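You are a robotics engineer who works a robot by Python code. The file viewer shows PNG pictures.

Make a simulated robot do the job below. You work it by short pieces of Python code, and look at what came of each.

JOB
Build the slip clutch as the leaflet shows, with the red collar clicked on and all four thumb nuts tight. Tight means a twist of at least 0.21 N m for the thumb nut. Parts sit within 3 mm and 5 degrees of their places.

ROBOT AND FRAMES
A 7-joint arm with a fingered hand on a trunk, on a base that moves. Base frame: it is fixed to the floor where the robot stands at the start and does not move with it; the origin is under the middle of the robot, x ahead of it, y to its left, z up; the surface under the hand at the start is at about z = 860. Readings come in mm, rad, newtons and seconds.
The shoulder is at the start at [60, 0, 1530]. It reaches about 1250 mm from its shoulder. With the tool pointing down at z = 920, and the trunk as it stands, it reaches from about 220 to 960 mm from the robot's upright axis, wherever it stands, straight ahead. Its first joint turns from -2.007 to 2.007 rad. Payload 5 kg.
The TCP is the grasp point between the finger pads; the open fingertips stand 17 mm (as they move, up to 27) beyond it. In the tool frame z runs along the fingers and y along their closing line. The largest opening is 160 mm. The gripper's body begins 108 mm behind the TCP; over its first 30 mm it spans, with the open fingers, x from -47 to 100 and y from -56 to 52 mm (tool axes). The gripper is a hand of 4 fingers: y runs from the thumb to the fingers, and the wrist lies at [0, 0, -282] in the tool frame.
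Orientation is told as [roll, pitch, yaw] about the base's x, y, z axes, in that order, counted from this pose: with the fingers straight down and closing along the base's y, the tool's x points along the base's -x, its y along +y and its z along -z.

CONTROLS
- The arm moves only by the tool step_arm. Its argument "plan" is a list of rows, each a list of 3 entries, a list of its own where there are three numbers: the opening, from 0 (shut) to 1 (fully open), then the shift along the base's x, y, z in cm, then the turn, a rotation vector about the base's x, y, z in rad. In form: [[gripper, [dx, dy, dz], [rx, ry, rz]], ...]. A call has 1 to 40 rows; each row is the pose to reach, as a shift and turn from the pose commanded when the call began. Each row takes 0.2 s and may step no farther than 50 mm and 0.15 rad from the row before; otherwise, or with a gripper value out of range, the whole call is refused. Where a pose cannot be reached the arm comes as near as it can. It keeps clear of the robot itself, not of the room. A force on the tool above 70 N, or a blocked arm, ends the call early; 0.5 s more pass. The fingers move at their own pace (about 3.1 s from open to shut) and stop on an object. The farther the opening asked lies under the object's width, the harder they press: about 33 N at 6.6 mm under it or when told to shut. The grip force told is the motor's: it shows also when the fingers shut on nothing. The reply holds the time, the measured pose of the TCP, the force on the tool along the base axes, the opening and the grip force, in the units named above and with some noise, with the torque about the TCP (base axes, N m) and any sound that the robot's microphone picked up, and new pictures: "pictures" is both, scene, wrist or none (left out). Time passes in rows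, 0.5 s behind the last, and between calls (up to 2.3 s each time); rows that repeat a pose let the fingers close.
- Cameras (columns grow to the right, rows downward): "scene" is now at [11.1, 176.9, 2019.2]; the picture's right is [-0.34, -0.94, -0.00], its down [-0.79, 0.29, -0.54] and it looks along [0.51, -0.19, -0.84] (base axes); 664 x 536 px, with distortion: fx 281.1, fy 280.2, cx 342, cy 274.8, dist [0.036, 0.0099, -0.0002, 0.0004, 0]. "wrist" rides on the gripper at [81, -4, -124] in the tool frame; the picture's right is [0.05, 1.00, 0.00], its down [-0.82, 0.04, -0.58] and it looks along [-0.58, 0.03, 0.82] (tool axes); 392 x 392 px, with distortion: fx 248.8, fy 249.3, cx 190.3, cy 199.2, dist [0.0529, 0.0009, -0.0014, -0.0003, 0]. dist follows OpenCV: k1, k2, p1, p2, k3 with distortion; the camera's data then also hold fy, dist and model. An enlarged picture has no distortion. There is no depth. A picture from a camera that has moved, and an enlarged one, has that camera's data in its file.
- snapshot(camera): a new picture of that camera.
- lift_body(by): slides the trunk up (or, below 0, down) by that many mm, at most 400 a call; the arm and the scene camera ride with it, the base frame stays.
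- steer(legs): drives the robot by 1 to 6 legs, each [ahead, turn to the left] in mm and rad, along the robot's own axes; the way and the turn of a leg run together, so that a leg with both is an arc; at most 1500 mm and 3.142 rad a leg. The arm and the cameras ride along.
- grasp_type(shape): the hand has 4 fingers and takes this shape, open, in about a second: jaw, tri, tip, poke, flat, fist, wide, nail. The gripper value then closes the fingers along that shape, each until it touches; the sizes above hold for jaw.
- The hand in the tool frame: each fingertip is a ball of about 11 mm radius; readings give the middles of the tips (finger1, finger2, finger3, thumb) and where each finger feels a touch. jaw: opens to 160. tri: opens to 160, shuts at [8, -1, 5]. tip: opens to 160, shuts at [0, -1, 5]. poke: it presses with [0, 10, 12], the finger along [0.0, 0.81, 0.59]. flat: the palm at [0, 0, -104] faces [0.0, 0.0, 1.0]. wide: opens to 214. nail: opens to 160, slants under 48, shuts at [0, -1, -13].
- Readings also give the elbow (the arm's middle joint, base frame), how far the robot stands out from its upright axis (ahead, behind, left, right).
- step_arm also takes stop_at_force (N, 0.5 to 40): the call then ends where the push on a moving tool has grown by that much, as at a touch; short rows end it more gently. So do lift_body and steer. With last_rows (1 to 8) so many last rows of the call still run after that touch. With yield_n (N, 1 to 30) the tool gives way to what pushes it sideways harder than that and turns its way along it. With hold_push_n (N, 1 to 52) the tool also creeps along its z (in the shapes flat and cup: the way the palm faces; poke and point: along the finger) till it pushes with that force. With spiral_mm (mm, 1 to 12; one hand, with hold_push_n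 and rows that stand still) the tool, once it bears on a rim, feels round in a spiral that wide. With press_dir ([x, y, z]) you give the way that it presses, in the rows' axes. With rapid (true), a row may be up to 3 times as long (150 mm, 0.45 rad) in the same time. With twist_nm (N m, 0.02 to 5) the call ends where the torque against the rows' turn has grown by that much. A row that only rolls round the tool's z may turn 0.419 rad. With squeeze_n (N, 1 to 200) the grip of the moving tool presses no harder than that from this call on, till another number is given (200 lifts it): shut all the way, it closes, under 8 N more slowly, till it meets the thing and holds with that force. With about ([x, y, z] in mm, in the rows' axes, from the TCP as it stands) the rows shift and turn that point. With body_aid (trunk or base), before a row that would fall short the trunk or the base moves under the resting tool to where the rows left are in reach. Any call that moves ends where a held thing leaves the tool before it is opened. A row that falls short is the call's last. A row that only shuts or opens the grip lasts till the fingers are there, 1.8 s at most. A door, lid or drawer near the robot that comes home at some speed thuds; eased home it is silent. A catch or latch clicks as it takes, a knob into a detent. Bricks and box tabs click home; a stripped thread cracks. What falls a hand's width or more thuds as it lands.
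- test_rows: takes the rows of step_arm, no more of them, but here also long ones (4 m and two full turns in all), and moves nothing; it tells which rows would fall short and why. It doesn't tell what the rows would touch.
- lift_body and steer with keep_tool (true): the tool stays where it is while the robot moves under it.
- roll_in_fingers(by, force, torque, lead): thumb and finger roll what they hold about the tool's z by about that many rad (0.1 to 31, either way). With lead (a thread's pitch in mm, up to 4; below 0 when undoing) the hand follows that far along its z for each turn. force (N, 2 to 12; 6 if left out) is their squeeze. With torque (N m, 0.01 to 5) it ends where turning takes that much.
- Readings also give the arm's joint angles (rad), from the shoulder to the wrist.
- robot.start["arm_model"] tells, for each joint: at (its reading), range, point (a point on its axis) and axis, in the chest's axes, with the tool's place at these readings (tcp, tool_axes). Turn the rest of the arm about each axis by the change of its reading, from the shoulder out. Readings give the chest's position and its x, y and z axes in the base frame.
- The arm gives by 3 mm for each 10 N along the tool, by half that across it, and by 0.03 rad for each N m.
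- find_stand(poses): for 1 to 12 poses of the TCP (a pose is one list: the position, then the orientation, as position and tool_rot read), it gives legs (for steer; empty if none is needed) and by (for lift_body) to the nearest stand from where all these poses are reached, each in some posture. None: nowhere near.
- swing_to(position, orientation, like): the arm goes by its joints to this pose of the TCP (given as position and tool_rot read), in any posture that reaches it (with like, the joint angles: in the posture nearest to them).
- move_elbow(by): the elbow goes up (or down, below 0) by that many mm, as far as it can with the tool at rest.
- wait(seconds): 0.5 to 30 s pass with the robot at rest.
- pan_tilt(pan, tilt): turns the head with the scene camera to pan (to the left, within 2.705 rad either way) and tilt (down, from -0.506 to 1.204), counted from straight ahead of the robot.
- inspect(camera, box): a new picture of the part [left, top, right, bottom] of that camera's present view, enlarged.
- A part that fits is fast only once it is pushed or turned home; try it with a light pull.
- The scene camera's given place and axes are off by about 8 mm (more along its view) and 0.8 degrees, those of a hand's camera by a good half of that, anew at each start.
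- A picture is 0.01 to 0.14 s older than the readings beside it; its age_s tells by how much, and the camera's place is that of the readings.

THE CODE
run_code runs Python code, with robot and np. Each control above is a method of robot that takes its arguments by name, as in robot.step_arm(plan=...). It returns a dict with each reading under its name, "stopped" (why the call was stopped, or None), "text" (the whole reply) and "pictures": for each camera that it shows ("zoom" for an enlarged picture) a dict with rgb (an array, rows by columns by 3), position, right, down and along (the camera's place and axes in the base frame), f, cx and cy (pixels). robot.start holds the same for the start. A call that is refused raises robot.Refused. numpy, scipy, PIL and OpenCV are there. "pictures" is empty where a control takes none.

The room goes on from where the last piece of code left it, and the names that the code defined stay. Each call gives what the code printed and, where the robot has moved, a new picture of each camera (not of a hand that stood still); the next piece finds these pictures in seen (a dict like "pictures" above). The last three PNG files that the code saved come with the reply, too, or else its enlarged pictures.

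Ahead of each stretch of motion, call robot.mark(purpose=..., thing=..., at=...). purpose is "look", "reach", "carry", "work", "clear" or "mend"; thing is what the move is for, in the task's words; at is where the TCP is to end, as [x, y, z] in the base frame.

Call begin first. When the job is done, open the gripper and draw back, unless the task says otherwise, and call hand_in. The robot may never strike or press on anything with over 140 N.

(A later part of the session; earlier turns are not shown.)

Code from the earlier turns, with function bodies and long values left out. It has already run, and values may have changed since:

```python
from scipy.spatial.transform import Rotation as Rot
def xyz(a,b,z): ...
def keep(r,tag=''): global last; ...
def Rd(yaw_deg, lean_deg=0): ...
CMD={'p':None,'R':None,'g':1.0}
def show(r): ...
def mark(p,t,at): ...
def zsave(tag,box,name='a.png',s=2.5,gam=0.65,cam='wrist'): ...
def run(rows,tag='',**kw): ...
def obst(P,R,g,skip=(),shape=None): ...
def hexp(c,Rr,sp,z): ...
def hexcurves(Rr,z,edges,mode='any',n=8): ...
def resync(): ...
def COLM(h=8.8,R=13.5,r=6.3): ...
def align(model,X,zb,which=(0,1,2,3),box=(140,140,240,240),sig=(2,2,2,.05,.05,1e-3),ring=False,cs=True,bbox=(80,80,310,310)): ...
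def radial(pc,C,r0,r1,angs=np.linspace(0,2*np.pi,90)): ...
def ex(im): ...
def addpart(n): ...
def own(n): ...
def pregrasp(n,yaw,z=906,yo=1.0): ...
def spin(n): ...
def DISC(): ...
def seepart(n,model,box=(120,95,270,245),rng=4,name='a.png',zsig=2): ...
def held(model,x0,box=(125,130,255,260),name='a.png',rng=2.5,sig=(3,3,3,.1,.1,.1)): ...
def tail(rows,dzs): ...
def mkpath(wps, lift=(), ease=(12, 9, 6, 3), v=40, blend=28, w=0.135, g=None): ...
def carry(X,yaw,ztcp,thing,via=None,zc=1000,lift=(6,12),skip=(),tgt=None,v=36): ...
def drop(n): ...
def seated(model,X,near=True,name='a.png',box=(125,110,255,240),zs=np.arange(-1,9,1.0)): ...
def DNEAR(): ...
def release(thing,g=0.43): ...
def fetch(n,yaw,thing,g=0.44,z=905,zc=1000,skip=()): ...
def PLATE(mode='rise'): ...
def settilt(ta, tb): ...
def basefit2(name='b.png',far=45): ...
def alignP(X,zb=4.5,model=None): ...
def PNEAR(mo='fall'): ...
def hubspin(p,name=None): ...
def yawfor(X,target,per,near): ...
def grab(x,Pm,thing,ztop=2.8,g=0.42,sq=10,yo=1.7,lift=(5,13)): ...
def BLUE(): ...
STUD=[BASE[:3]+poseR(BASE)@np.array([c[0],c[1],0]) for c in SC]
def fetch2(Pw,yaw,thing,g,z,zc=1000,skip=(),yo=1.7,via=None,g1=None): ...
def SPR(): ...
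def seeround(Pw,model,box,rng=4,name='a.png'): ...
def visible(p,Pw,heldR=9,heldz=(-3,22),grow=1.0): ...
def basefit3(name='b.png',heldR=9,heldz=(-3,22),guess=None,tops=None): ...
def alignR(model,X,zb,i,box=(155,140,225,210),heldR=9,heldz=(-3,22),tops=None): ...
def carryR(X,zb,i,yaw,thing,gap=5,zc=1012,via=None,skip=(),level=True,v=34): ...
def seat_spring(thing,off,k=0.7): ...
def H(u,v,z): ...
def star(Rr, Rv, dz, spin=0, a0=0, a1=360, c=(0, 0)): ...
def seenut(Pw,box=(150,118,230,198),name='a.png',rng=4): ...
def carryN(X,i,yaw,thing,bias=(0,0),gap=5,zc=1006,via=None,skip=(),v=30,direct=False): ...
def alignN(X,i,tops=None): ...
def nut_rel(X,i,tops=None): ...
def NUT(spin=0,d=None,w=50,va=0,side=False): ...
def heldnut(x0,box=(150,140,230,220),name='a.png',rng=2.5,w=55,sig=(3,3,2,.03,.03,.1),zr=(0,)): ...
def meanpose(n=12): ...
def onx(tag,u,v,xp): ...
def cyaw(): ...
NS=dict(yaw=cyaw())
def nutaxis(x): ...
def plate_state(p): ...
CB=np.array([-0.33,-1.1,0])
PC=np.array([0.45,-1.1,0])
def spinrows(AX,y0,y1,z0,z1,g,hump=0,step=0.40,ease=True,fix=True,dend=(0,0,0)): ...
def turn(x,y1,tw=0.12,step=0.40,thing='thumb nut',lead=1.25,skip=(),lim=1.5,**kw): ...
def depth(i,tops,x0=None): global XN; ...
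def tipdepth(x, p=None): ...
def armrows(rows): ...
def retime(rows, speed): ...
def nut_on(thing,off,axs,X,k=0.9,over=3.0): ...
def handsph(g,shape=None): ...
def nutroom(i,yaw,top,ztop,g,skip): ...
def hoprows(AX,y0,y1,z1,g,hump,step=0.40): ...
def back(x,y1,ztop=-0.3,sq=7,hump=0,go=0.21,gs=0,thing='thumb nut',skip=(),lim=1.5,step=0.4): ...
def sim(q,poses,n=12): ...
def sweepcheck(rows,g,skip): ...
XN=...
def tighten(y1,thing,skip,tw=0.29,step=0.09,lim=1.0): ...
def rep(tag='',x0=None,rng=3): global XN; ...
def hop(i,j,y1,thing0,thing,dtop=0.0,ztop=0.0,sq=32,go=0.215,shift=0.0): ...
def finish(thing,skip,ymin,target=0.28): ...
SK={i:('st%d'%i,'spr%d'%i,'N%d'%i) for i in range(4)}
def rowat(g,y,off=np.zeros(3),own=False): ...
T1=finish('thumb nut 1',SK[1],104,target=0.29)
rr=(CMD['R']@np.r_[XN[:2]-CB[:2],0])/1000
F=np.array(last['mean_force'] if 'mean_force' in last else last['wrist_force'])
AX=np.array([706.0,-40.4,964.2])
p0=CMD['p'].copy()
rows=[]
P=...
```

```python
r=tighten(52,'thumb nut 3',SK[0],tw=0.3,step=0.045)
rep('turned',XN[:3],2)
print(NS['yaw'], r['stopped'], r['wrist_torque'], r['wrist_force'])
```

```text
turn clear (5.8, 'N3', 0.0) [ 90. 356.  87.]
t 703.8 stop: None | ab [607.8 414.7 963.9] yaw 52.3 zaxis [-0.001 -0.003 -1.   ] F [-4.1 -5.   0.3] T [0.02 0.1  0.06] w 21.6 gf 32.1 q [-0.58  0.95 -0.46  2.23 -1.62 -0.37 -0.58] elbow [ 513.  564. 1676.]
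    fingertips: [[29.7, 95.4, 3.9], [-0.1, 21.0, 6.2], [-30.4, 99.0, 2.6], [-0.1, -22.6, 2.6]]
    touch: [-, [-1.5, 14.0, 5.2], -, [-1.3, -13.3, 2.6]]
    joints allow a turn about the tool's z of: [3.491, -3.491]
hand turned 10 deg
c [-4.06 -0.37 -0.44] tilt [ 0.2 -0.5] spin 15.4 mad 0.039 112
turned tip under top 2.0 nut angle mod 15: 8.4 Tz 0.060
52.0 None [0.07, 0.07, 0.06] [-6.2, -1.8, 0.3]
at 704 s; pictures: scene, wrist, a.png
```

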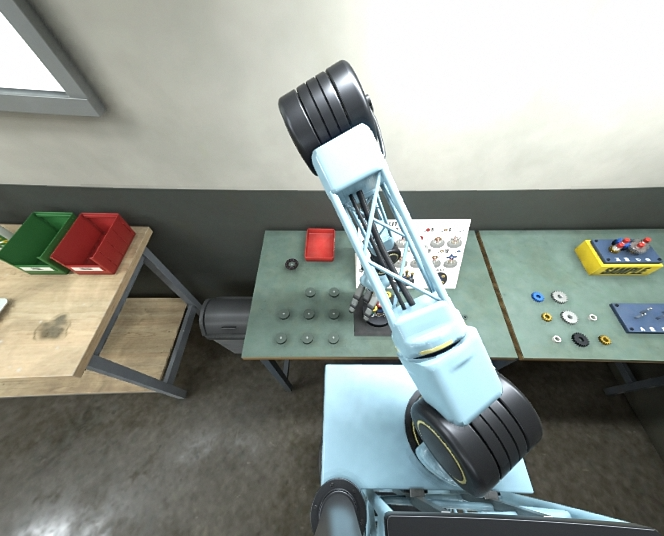

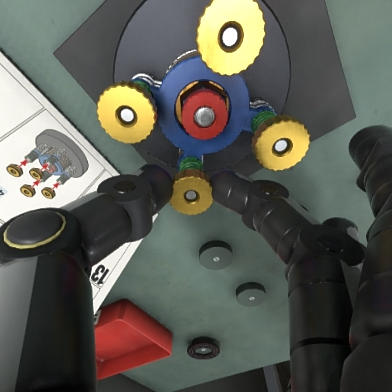

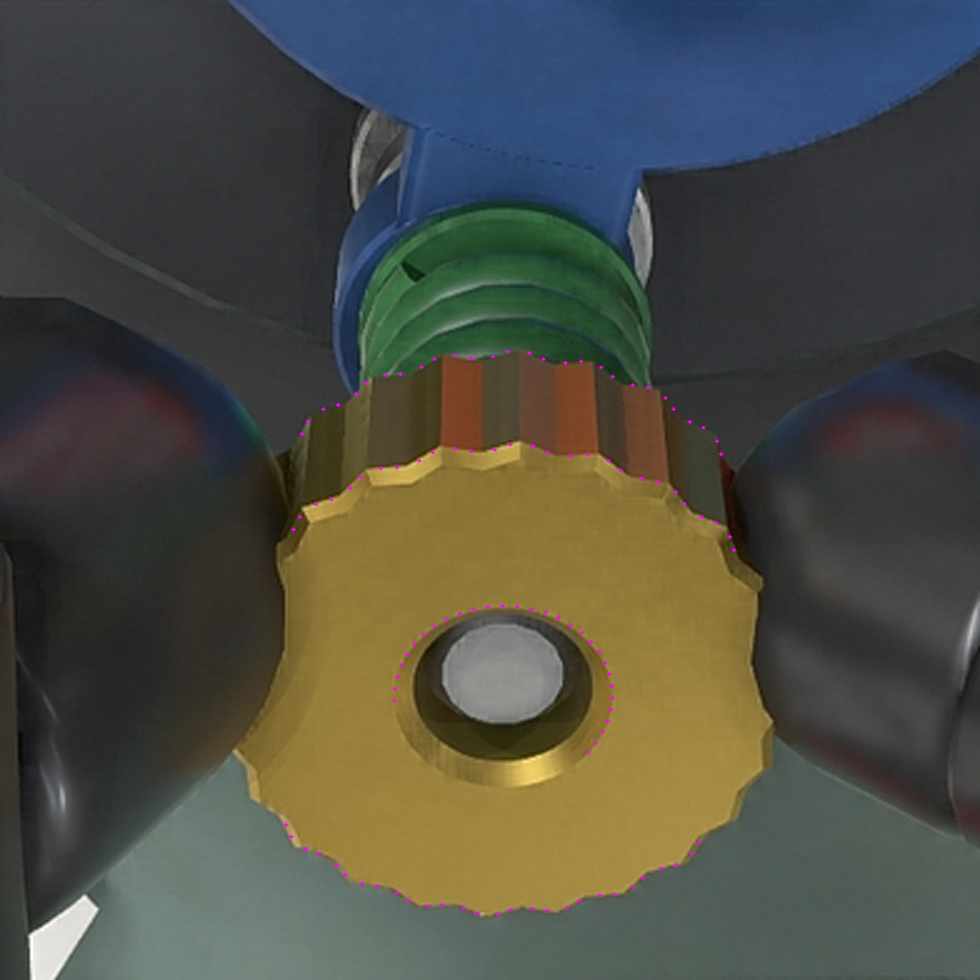

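```python
T0=finish('thumb nut 3',SK[0],25,target=0.26)
rr=(CMD['R']@np.r_[XN[:2]-CB[:2],0])/1000;print(T0,NS['yaw'],last['mean force'],np.cross(rr,last['mean force']))
```

```text
turn clear (8.9, 'N3', 0.0) [ 94. 358.  87.]
t 704.4 stop: None | ab [607.3 415.5 964.3] yaw 47.2 zaxis [-0.001 -0.006 -1.   ] F [-5.5 -8.2  0.7] T [-0.    0.09  0.23] w 21.7 gf 32.0 q [-0.59  0.95 -0.46  2.23 -1.61 -0.37 -0.5 ] elbow [ 511.  562. 1675.]
    fingertips: [[29.7, 95.4, 3.9], [-0.1, 21.0, 6.2], [-30.4, 99.0, 2.6], [-0.1, -22.6, 2.6]]
    touch: [-, [-1.1, 14.2, 5.5], -, [-2.2, -12.7, 3.3]]
    joints allow a turn about the tool's z of: [3.491, -3.491]
hand turned 5 deg
torque [0.23, 0.25]
c [-4.71 -0.46 -0.63] tilt [-0.2 -0.7] spin 10.7 mad 0.041 115
turned tip under top 2.01 nut angle mod 15: 8.7 Tz 0.250
turn clear (9.8, 'N1', 2.0) [ 95. 359.  87.]
t 705.9 stop: None | ab [605.2 415.8 964.1] yaw 42.3 zaxis [-0.004 -0.009 -1.   ] F [-5.9 -9.5 -0.6] T [-0.02  0.08  0.33] w 21.7 gf 32.4 q [-0.59  0.95 -0.47  2.23 -1.62 -0.37 -0.4 ] elbow [ 512.  568. 1672.]
    fingertips: [[29.7, 95.4, 3.9], [-0.2, 20.4, 5.5], [-30.4, 99.0, 2.6], [-0.1, -22.6, 2.6]]
    touch: [-, [-2.5, 14.0, 6.8], -, [-1.0, -12.9, 3.6]]
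    joints allow a turn about the tool's z of: [3.316, -3.665]
hand turned 5 deg
torque [0.33, 0.35]
c [-5.66 -0.55 -0.58] tilt [ 0.1 -0.9] spin 6.7 mad 0.037 111
turned tip under top 2.04 nut angle mod 15: 9.7 Tz 0.350
0.33999999999999997 42.0 [-10.28, -3.27, 0.07] [ 0.    -0.    -0.004]
at 706 s; pictures: scene, wrist, a.png
```

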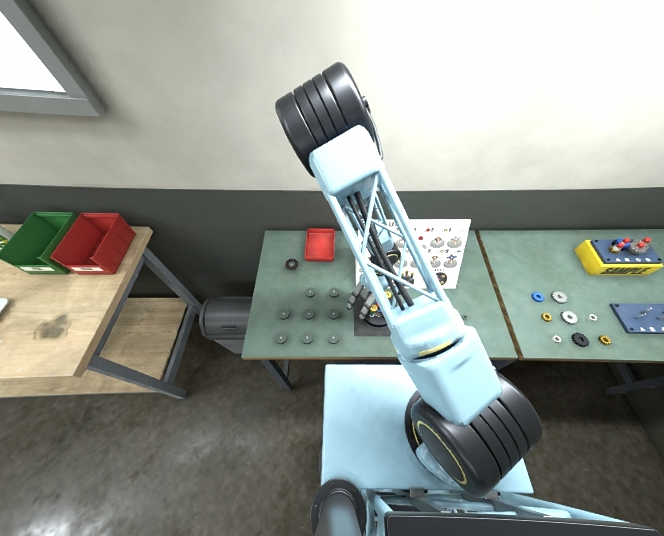

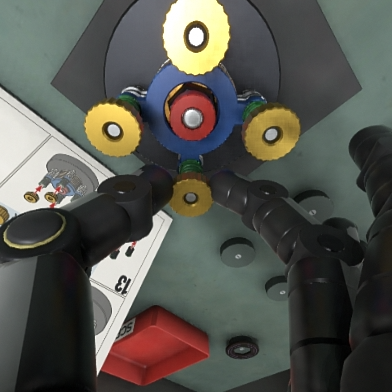

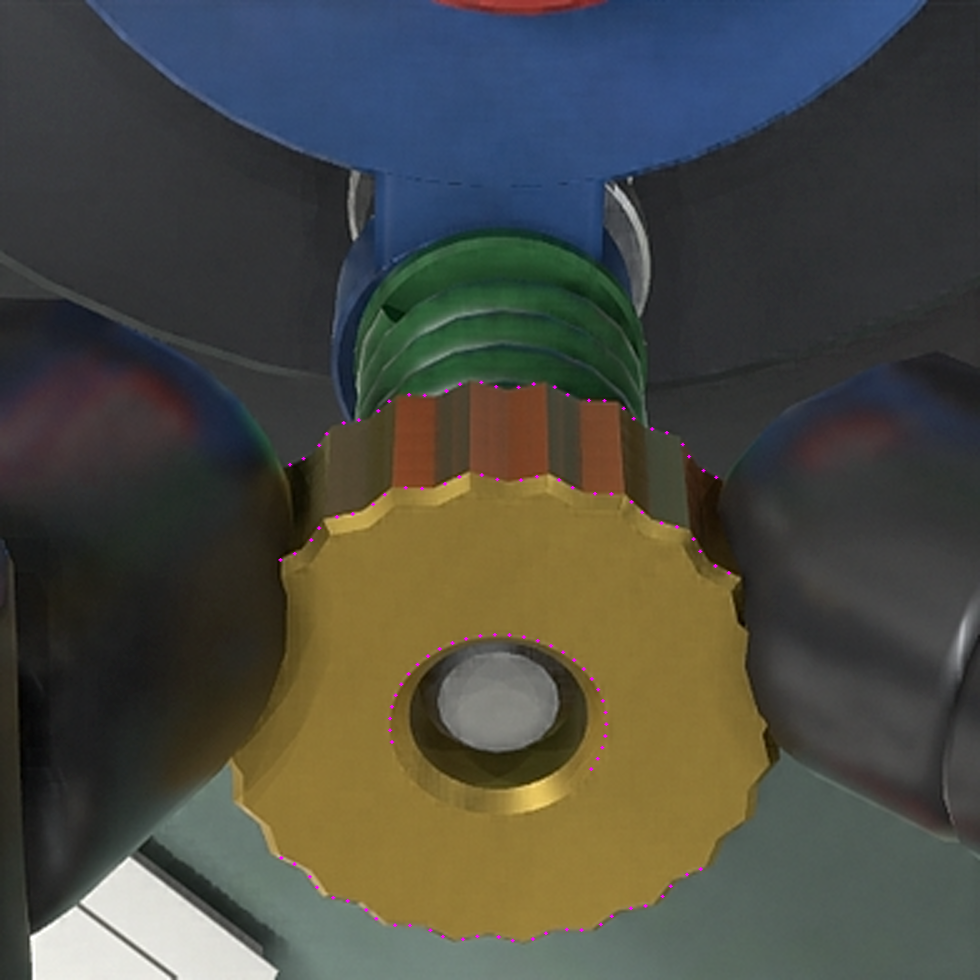

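```python
AX2=np.array([706.0,-40.2,964.1])+STUD[0]-STUD[1]
AX0=AX2+Rd(62)@(np.array([-1.94,-0.35,0])-CB-PC);AX0[2]=AX2[2]-0.3
print(AX2,AX0,nutaxis(XN))
XN[:3]=CMD['R'].T@(AX0-CMD['p'])+CB
r=hop(0,3,62,'thumb nut 3','thumb nut 2',dtop=0.2,ztop=-0.5,go=0.205)
rep('gripped')
r=tighten(52,'thumb nut 2',SK[3],tw=0.3,step=0.045)
rep('turned',XN[:3],2.5)
print(NS['yaw'], r['stopped'], r['wrist_torque'], r['wrist_force'])
```

```text
[738.221   6.296 964.1  ] [739.17    8.897 963.8  ] [742.795   9.639 964.106]
10 clear (5.9, 'hubin', 11.0) (0.9, 'N0', 0.0) [ 92. 357.  87.]
every row is in reach
t 708.7 stop: None | ab [604.6 413.9 963.3] yaw 42.8 zaxis [-0.007 -0.006 -1.   ] F [ 0.1 -0.4  0.1] T [ 0.01 -0.01  0.  ] w 33.4 gf 0.1 q [-0.59  0.95 -0.47  2.23 -1.62 -0.38 -0.41] elbow [ 511.  567. 1673.]
    mean force: [-0.76, -0.21, 0.43]
    fingertips: [[30.1, 117.2, -7.6], [0.4, 25.8, 5.5], [-29.9, 118.1, -9.2], [-0.5, -28.9, 3.9]]
    joints allow a turn about the tool's z of: [3.316, -3.665]
t 712.2 stop: None | ab [552.4 420.5 963.1] yaw 61.8 zaxis [ 0.002 -0.005 -1.   ] F [ 2.  -0.6 -1.3] T [0.02 0.03 0.09] w 24.9 gf 32.5 q [-0.62  0.94 -0.45  2.35 -1.31 -0.37 -1.03] elbow [ 501.  577. 1678.]
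    mean force: [0.23, -0.29, 0.18]
    fingertips: [[29.4, 119.1, -10.7], [0.6, 19.7, 4.4], [-30.4, 118.7, -10.8], [0.1, -24.4, 3.0]]
    touch: [-, [-1.3, 12.9, 4.4], -, [1.1, -15.0, 2.9]]
    joints allow a turn about the tool's z of: [6.283, -2.094]
c [-0.2  -2.37 -1.64] tilt [-0.2 -0.6] spin 10.4 mad 0.032 118
gripped tip under top 2.17 nut angle mod 15: 8.4 Tz 0.090
turn clear (5.9, 'hubin', 4.0) [141. 414.  87.]
t 713.5 stop: stopped in row 4: the torque grew by the amount asked; the commanded pose is now the measured one | ab [552.8 420.4 963. ] yaw 56.4 zaxis [ 0.002 -0.005 -1.   ] F [-0.2 -1.3 -0.7] T [0.04 0.08 0.38] w 24.2 gf 31.6 q [-0.61  0.93 -0.43  2.35 -1.29 -0.35 -0.96] elbow [ 506.  570. 1680.]
    fingertips: [[30.1, 98.0, 4.0], [0.6, 19.7, 4.4], [-30.0, 97.5, 3.9], [0.1, -24.4, 3.0]]
    touch: [-, [-0.8, 13.0, 4.9], -, [0.9, -15.4, 2.7]]
    joints allow a turn about the tool's z of: [6.283, -2.269]
    stopped in row 4: the torque grew by the amount asked; the commanded pose is now the measured one
hand turned 6 deg
c [-0.12 -1.87 -1.79] tilt [-0.4 -0.5] spin 5.2 mad 0.037 119
turned tip under top 2.19 nut angle mod 15: 8.8 Tz 0.380
56.43703037237583 stopped in row 4: the torque grew by the amount asked; the commanded pose is now the measured one [0.08, 0.04, 0.38] [-0.9, -1.0, -0.7]
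at 713 s; pictures: scene, wrist, a.png
```

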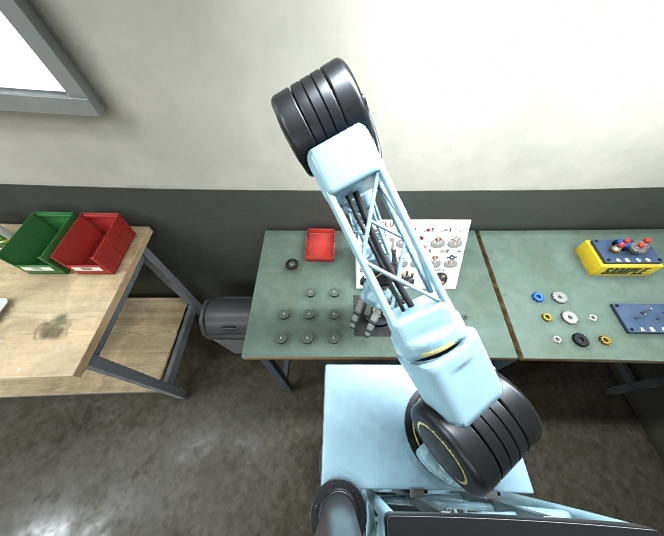

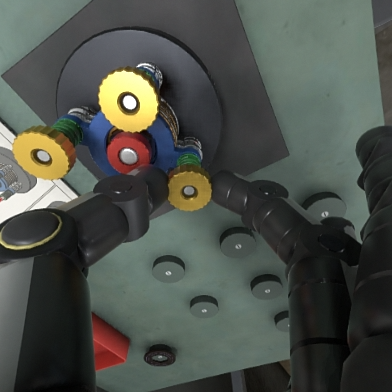

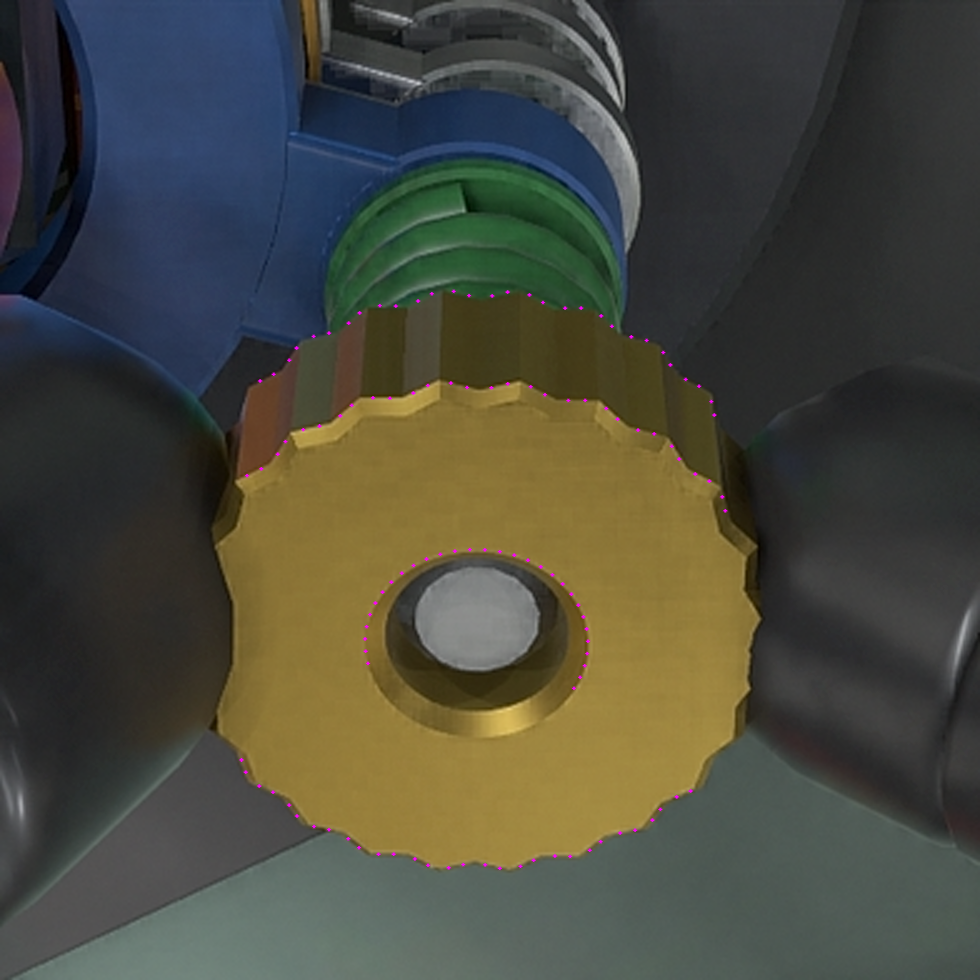

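```python
p0=CMD['p'].copy();y0=NS['yaw'];go=0.205
T=xyz(500,300,1100)
g0=CMD['g'];CMD['g']=go
rows=mkpath([(p0+[0,0,45],Rd(y0),go),(T,Rd(y0),0.6)],lift=(5,12),ease=(14,7,3),v=34,blend=15)
CMD['g']=g0
rows=[[go,[0,0,0],[0,0,0]]]+rows
for r_ in rows: print(round(r_[0],2),np.round(np.array(r_[1])*10,1),np.round(r_[2],3))
print(sweepcheck(rows[:5],go,SK[3]))
print(robot.test_rows(plan=rows)['text'].split('\n')[0])
```

```text
0.2 [0 0 0] [0 0 0]
0.2 [0. 0. 5.] [0 0 0]
0.2 [ 0.  0. 17.] [0 0 0]
0.2 [ 0.   0.  30.6] [ 0.002 -0.001  0.   ]
0.24 [-9.  -5.7 54.4] [ 0.005 -0.001  0.   ]
0.31 [-28.5 -18.2  75. ] [ 0.005 -0.001  0.   ]
0.38 [-48.1 -30.7  95.5] [ 0.005 -0.001  0.   ]
0.45 [-67.6 -43.2 116. ] [ 0.005 -0.001  0.   ]
0.52 [-87.1 -55.7 136.6] [ 0.005 -0.001  0.   ]
0.57 [-102.7  -65.6  153. ] [ 0.005 -0.001  0.   ]
0.6 [-110.6  -70.6  161.2] [ 0.005 -0.001  0.   ]
0.6 [-110.6  -70.6  147.2] [ 0.005 -0.001  0.   ]
0.6 [-110.6  -70.6  140.2] [ 0.005 -0.001  0.   ]
0.6 [-110.6  -70.6  137.2] [ 0.005 -0.001  0.   ]
((5.3, 'hubin', 0.0), array([137.244, 413.582,  86.201]))
every row is in reach
at 713 s; pictures: scene, wrist
```

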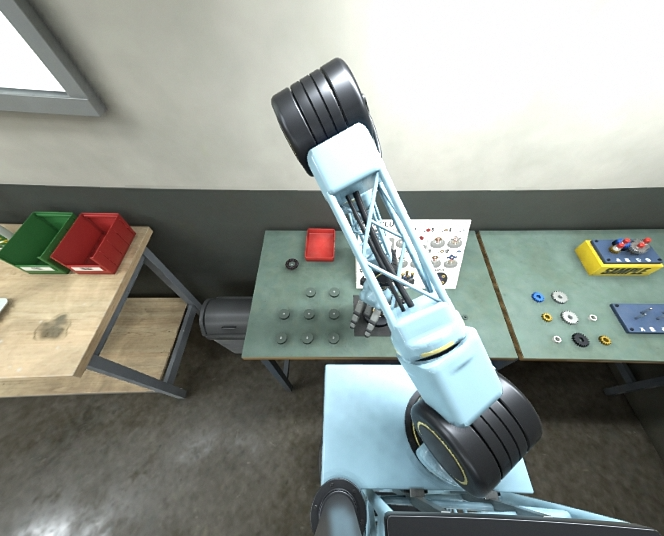

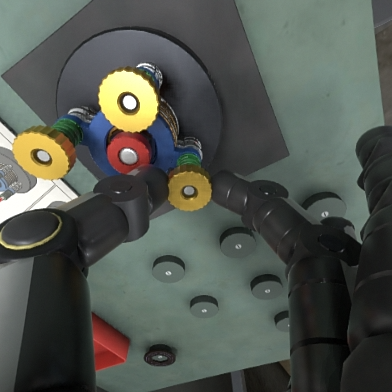

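```python
CMD['g']=go
rows=mkpath([(p0+[0,0,45],Rd(y0),go),(T,Rd(y0),0.6)],lift=(5,12),ease=(),v=34,blend=15)
CMD['g']=g0
mark('clear','thumb nut 2',p0);run([[go,[0,0,0],[0,0,0]]],'thumb nut 2 open')
mark('clear','slip clutch',T);r=run(rows,'draw back')
print(r['text'])
zsave('sc',(352,280,407,335),'c.png',gam=.7,cam='scene',s=1.6)
```

```text
t 714.8 stop: None | ab [552.8 420.8 963.1] yaw 55.7 zaxis [ 0.006 -0.005 -1.   ] F [-0.8 -0.1  0.3] T [ 0.04 -0.04  0.  ] w 32.4 gf 0.1 q [-0.61  0.93 -0.43  2.35 -1.28 -0.35 -0.96] elbow [ 506.  570. 1680.]
    mean force: [-0.18, -0.38, -0.06]
    fingertips: [[29.8, 103.4, 1.8], [0.6, 24.8, 5.9], [-30.5, 103.5, 1.5], [-0.4, -28.3, 4.4]]
    joints allow a turn about the tool's z of: [6.283, -2.269]
t 717.9 stop: None | ab [ 500.1  300.8 1098.6] yaw 55.9 zaxis [ 0.002 -0.001 -1.   ] F [0.1 0.2 0.4] T [-0.02  0.05  0.01] w 93.6 gf 0.1 q [-0.47  0.59 -0.64  2.55 -1.83 -0.35 -0.8 ] elbow [ 428.  463. 1812.]
    fingertips: [[30.7, 118.6, -9.7], [0.1, 57.5, 6.4], [-29.9, 123.0, -13.4], [-0.1, -59.6, 3.4]]
    joints allow a turn about the tool's z of: [3.84, -3.142]
time_s: 717.9
position: [582.8, -30.0, 1098.6]
tool_rot: [-0.002, 0.0, 0.383]
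wrist_force: [0.2, 0.1, 0.4]
wrist_torque: [0.01, 0.05, 0.01]
grip_width: 93.6
gripper_force: 0.1
shape: tip
fingertips: [[30.7, 118.6, -9.7], [0.1, 57.5, 6.4], [-29.9, 123.0, -13.4], [-0.1, -59.6, 3.4]]
joint angles: [-0.473, 0.593, -0.641, 2.552, -1.827, -0.351, -0.801]
elbow: [613.4, 145.2, 1811.5]
joints allow a turn about the tool's z of: [3.84, -3.142]
trunk travel left (down, up): [-770.0, 220.0]
robot x, y, heading: [267.1, 245.7, -0.61]
stands out: [508.0, 310.0, 350.0, 350.0]
chest position: [262.0, 243.6, 1415.5]
chest axes: [[0.8197, -0.5728, -0.0002], [0.5728, 0.8197, -0.0001], [0.0002, 0.0, 1.0]]
head pan, tilt: [0.0, 0.997]
at 718 s; pictures: scene, wrist, c.png
```

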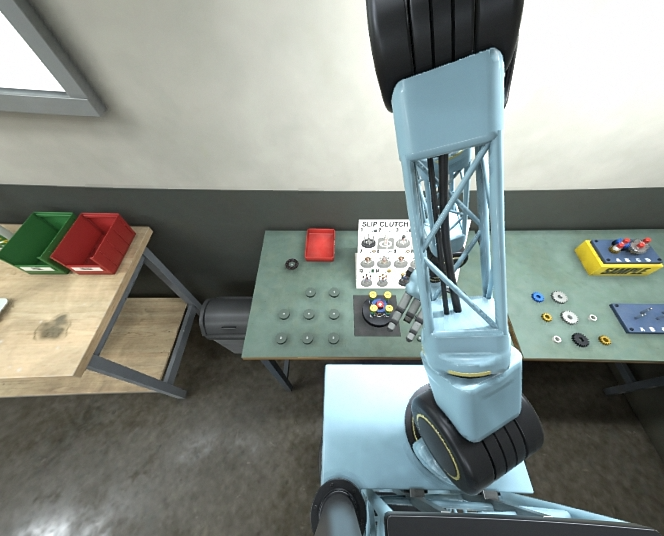

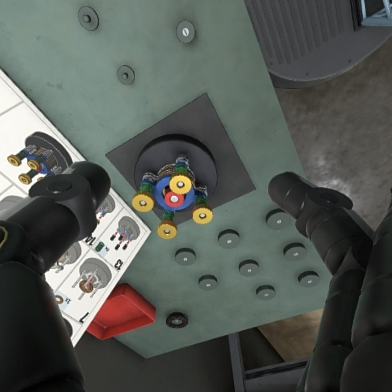

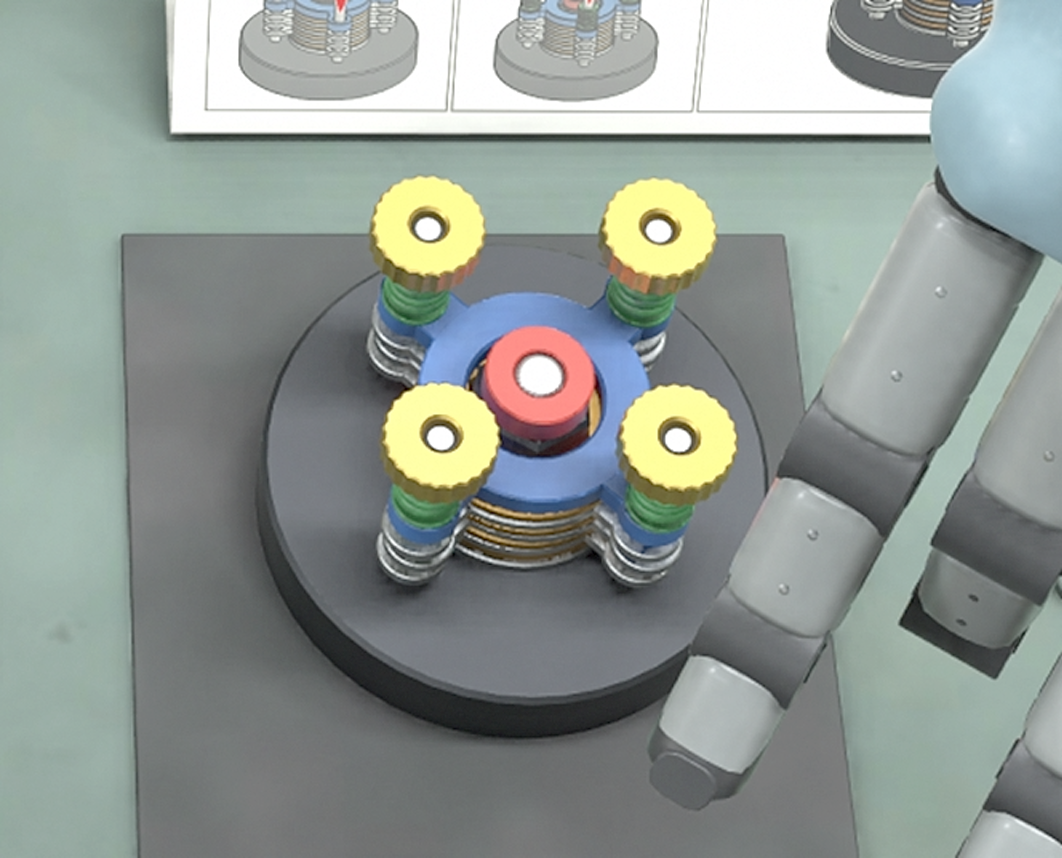

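```python
zsave('w1',(120,125,230,245),'w1.png',gam=.7,cam='wrist',s=1.4)
zsave('w2',(0,120,80,200),'w2.png',gam=.9,cam='wrist',s=1.2)
zsave('s2',(240,210,440,365),'s2.png',gam=.9,cam='scene',s=1.4)
```

```text
at 718 s; pictures: w1.png, w2.png, s2.png
```

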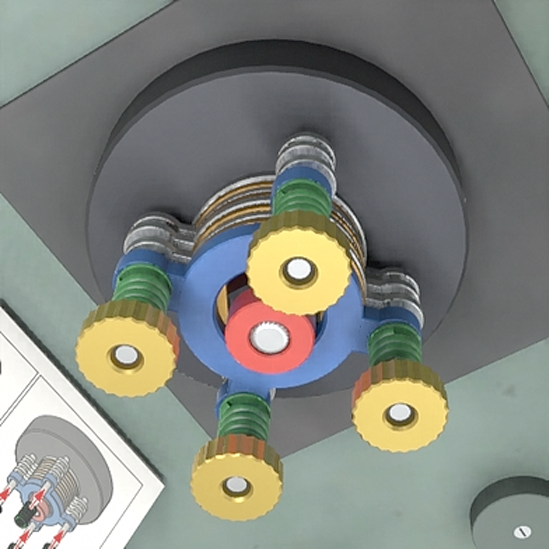

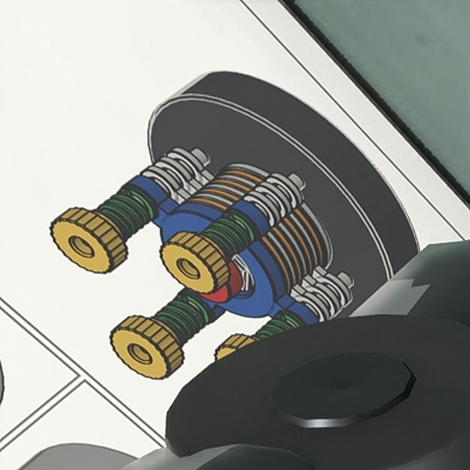

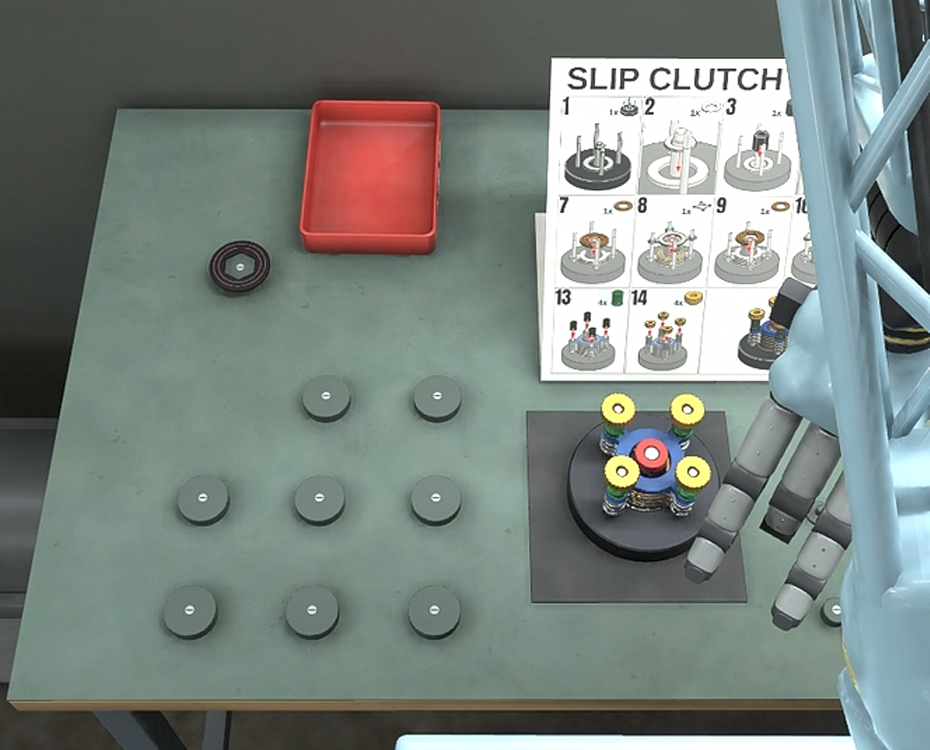

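Request:
hand_in()

```text
Handed in.
```

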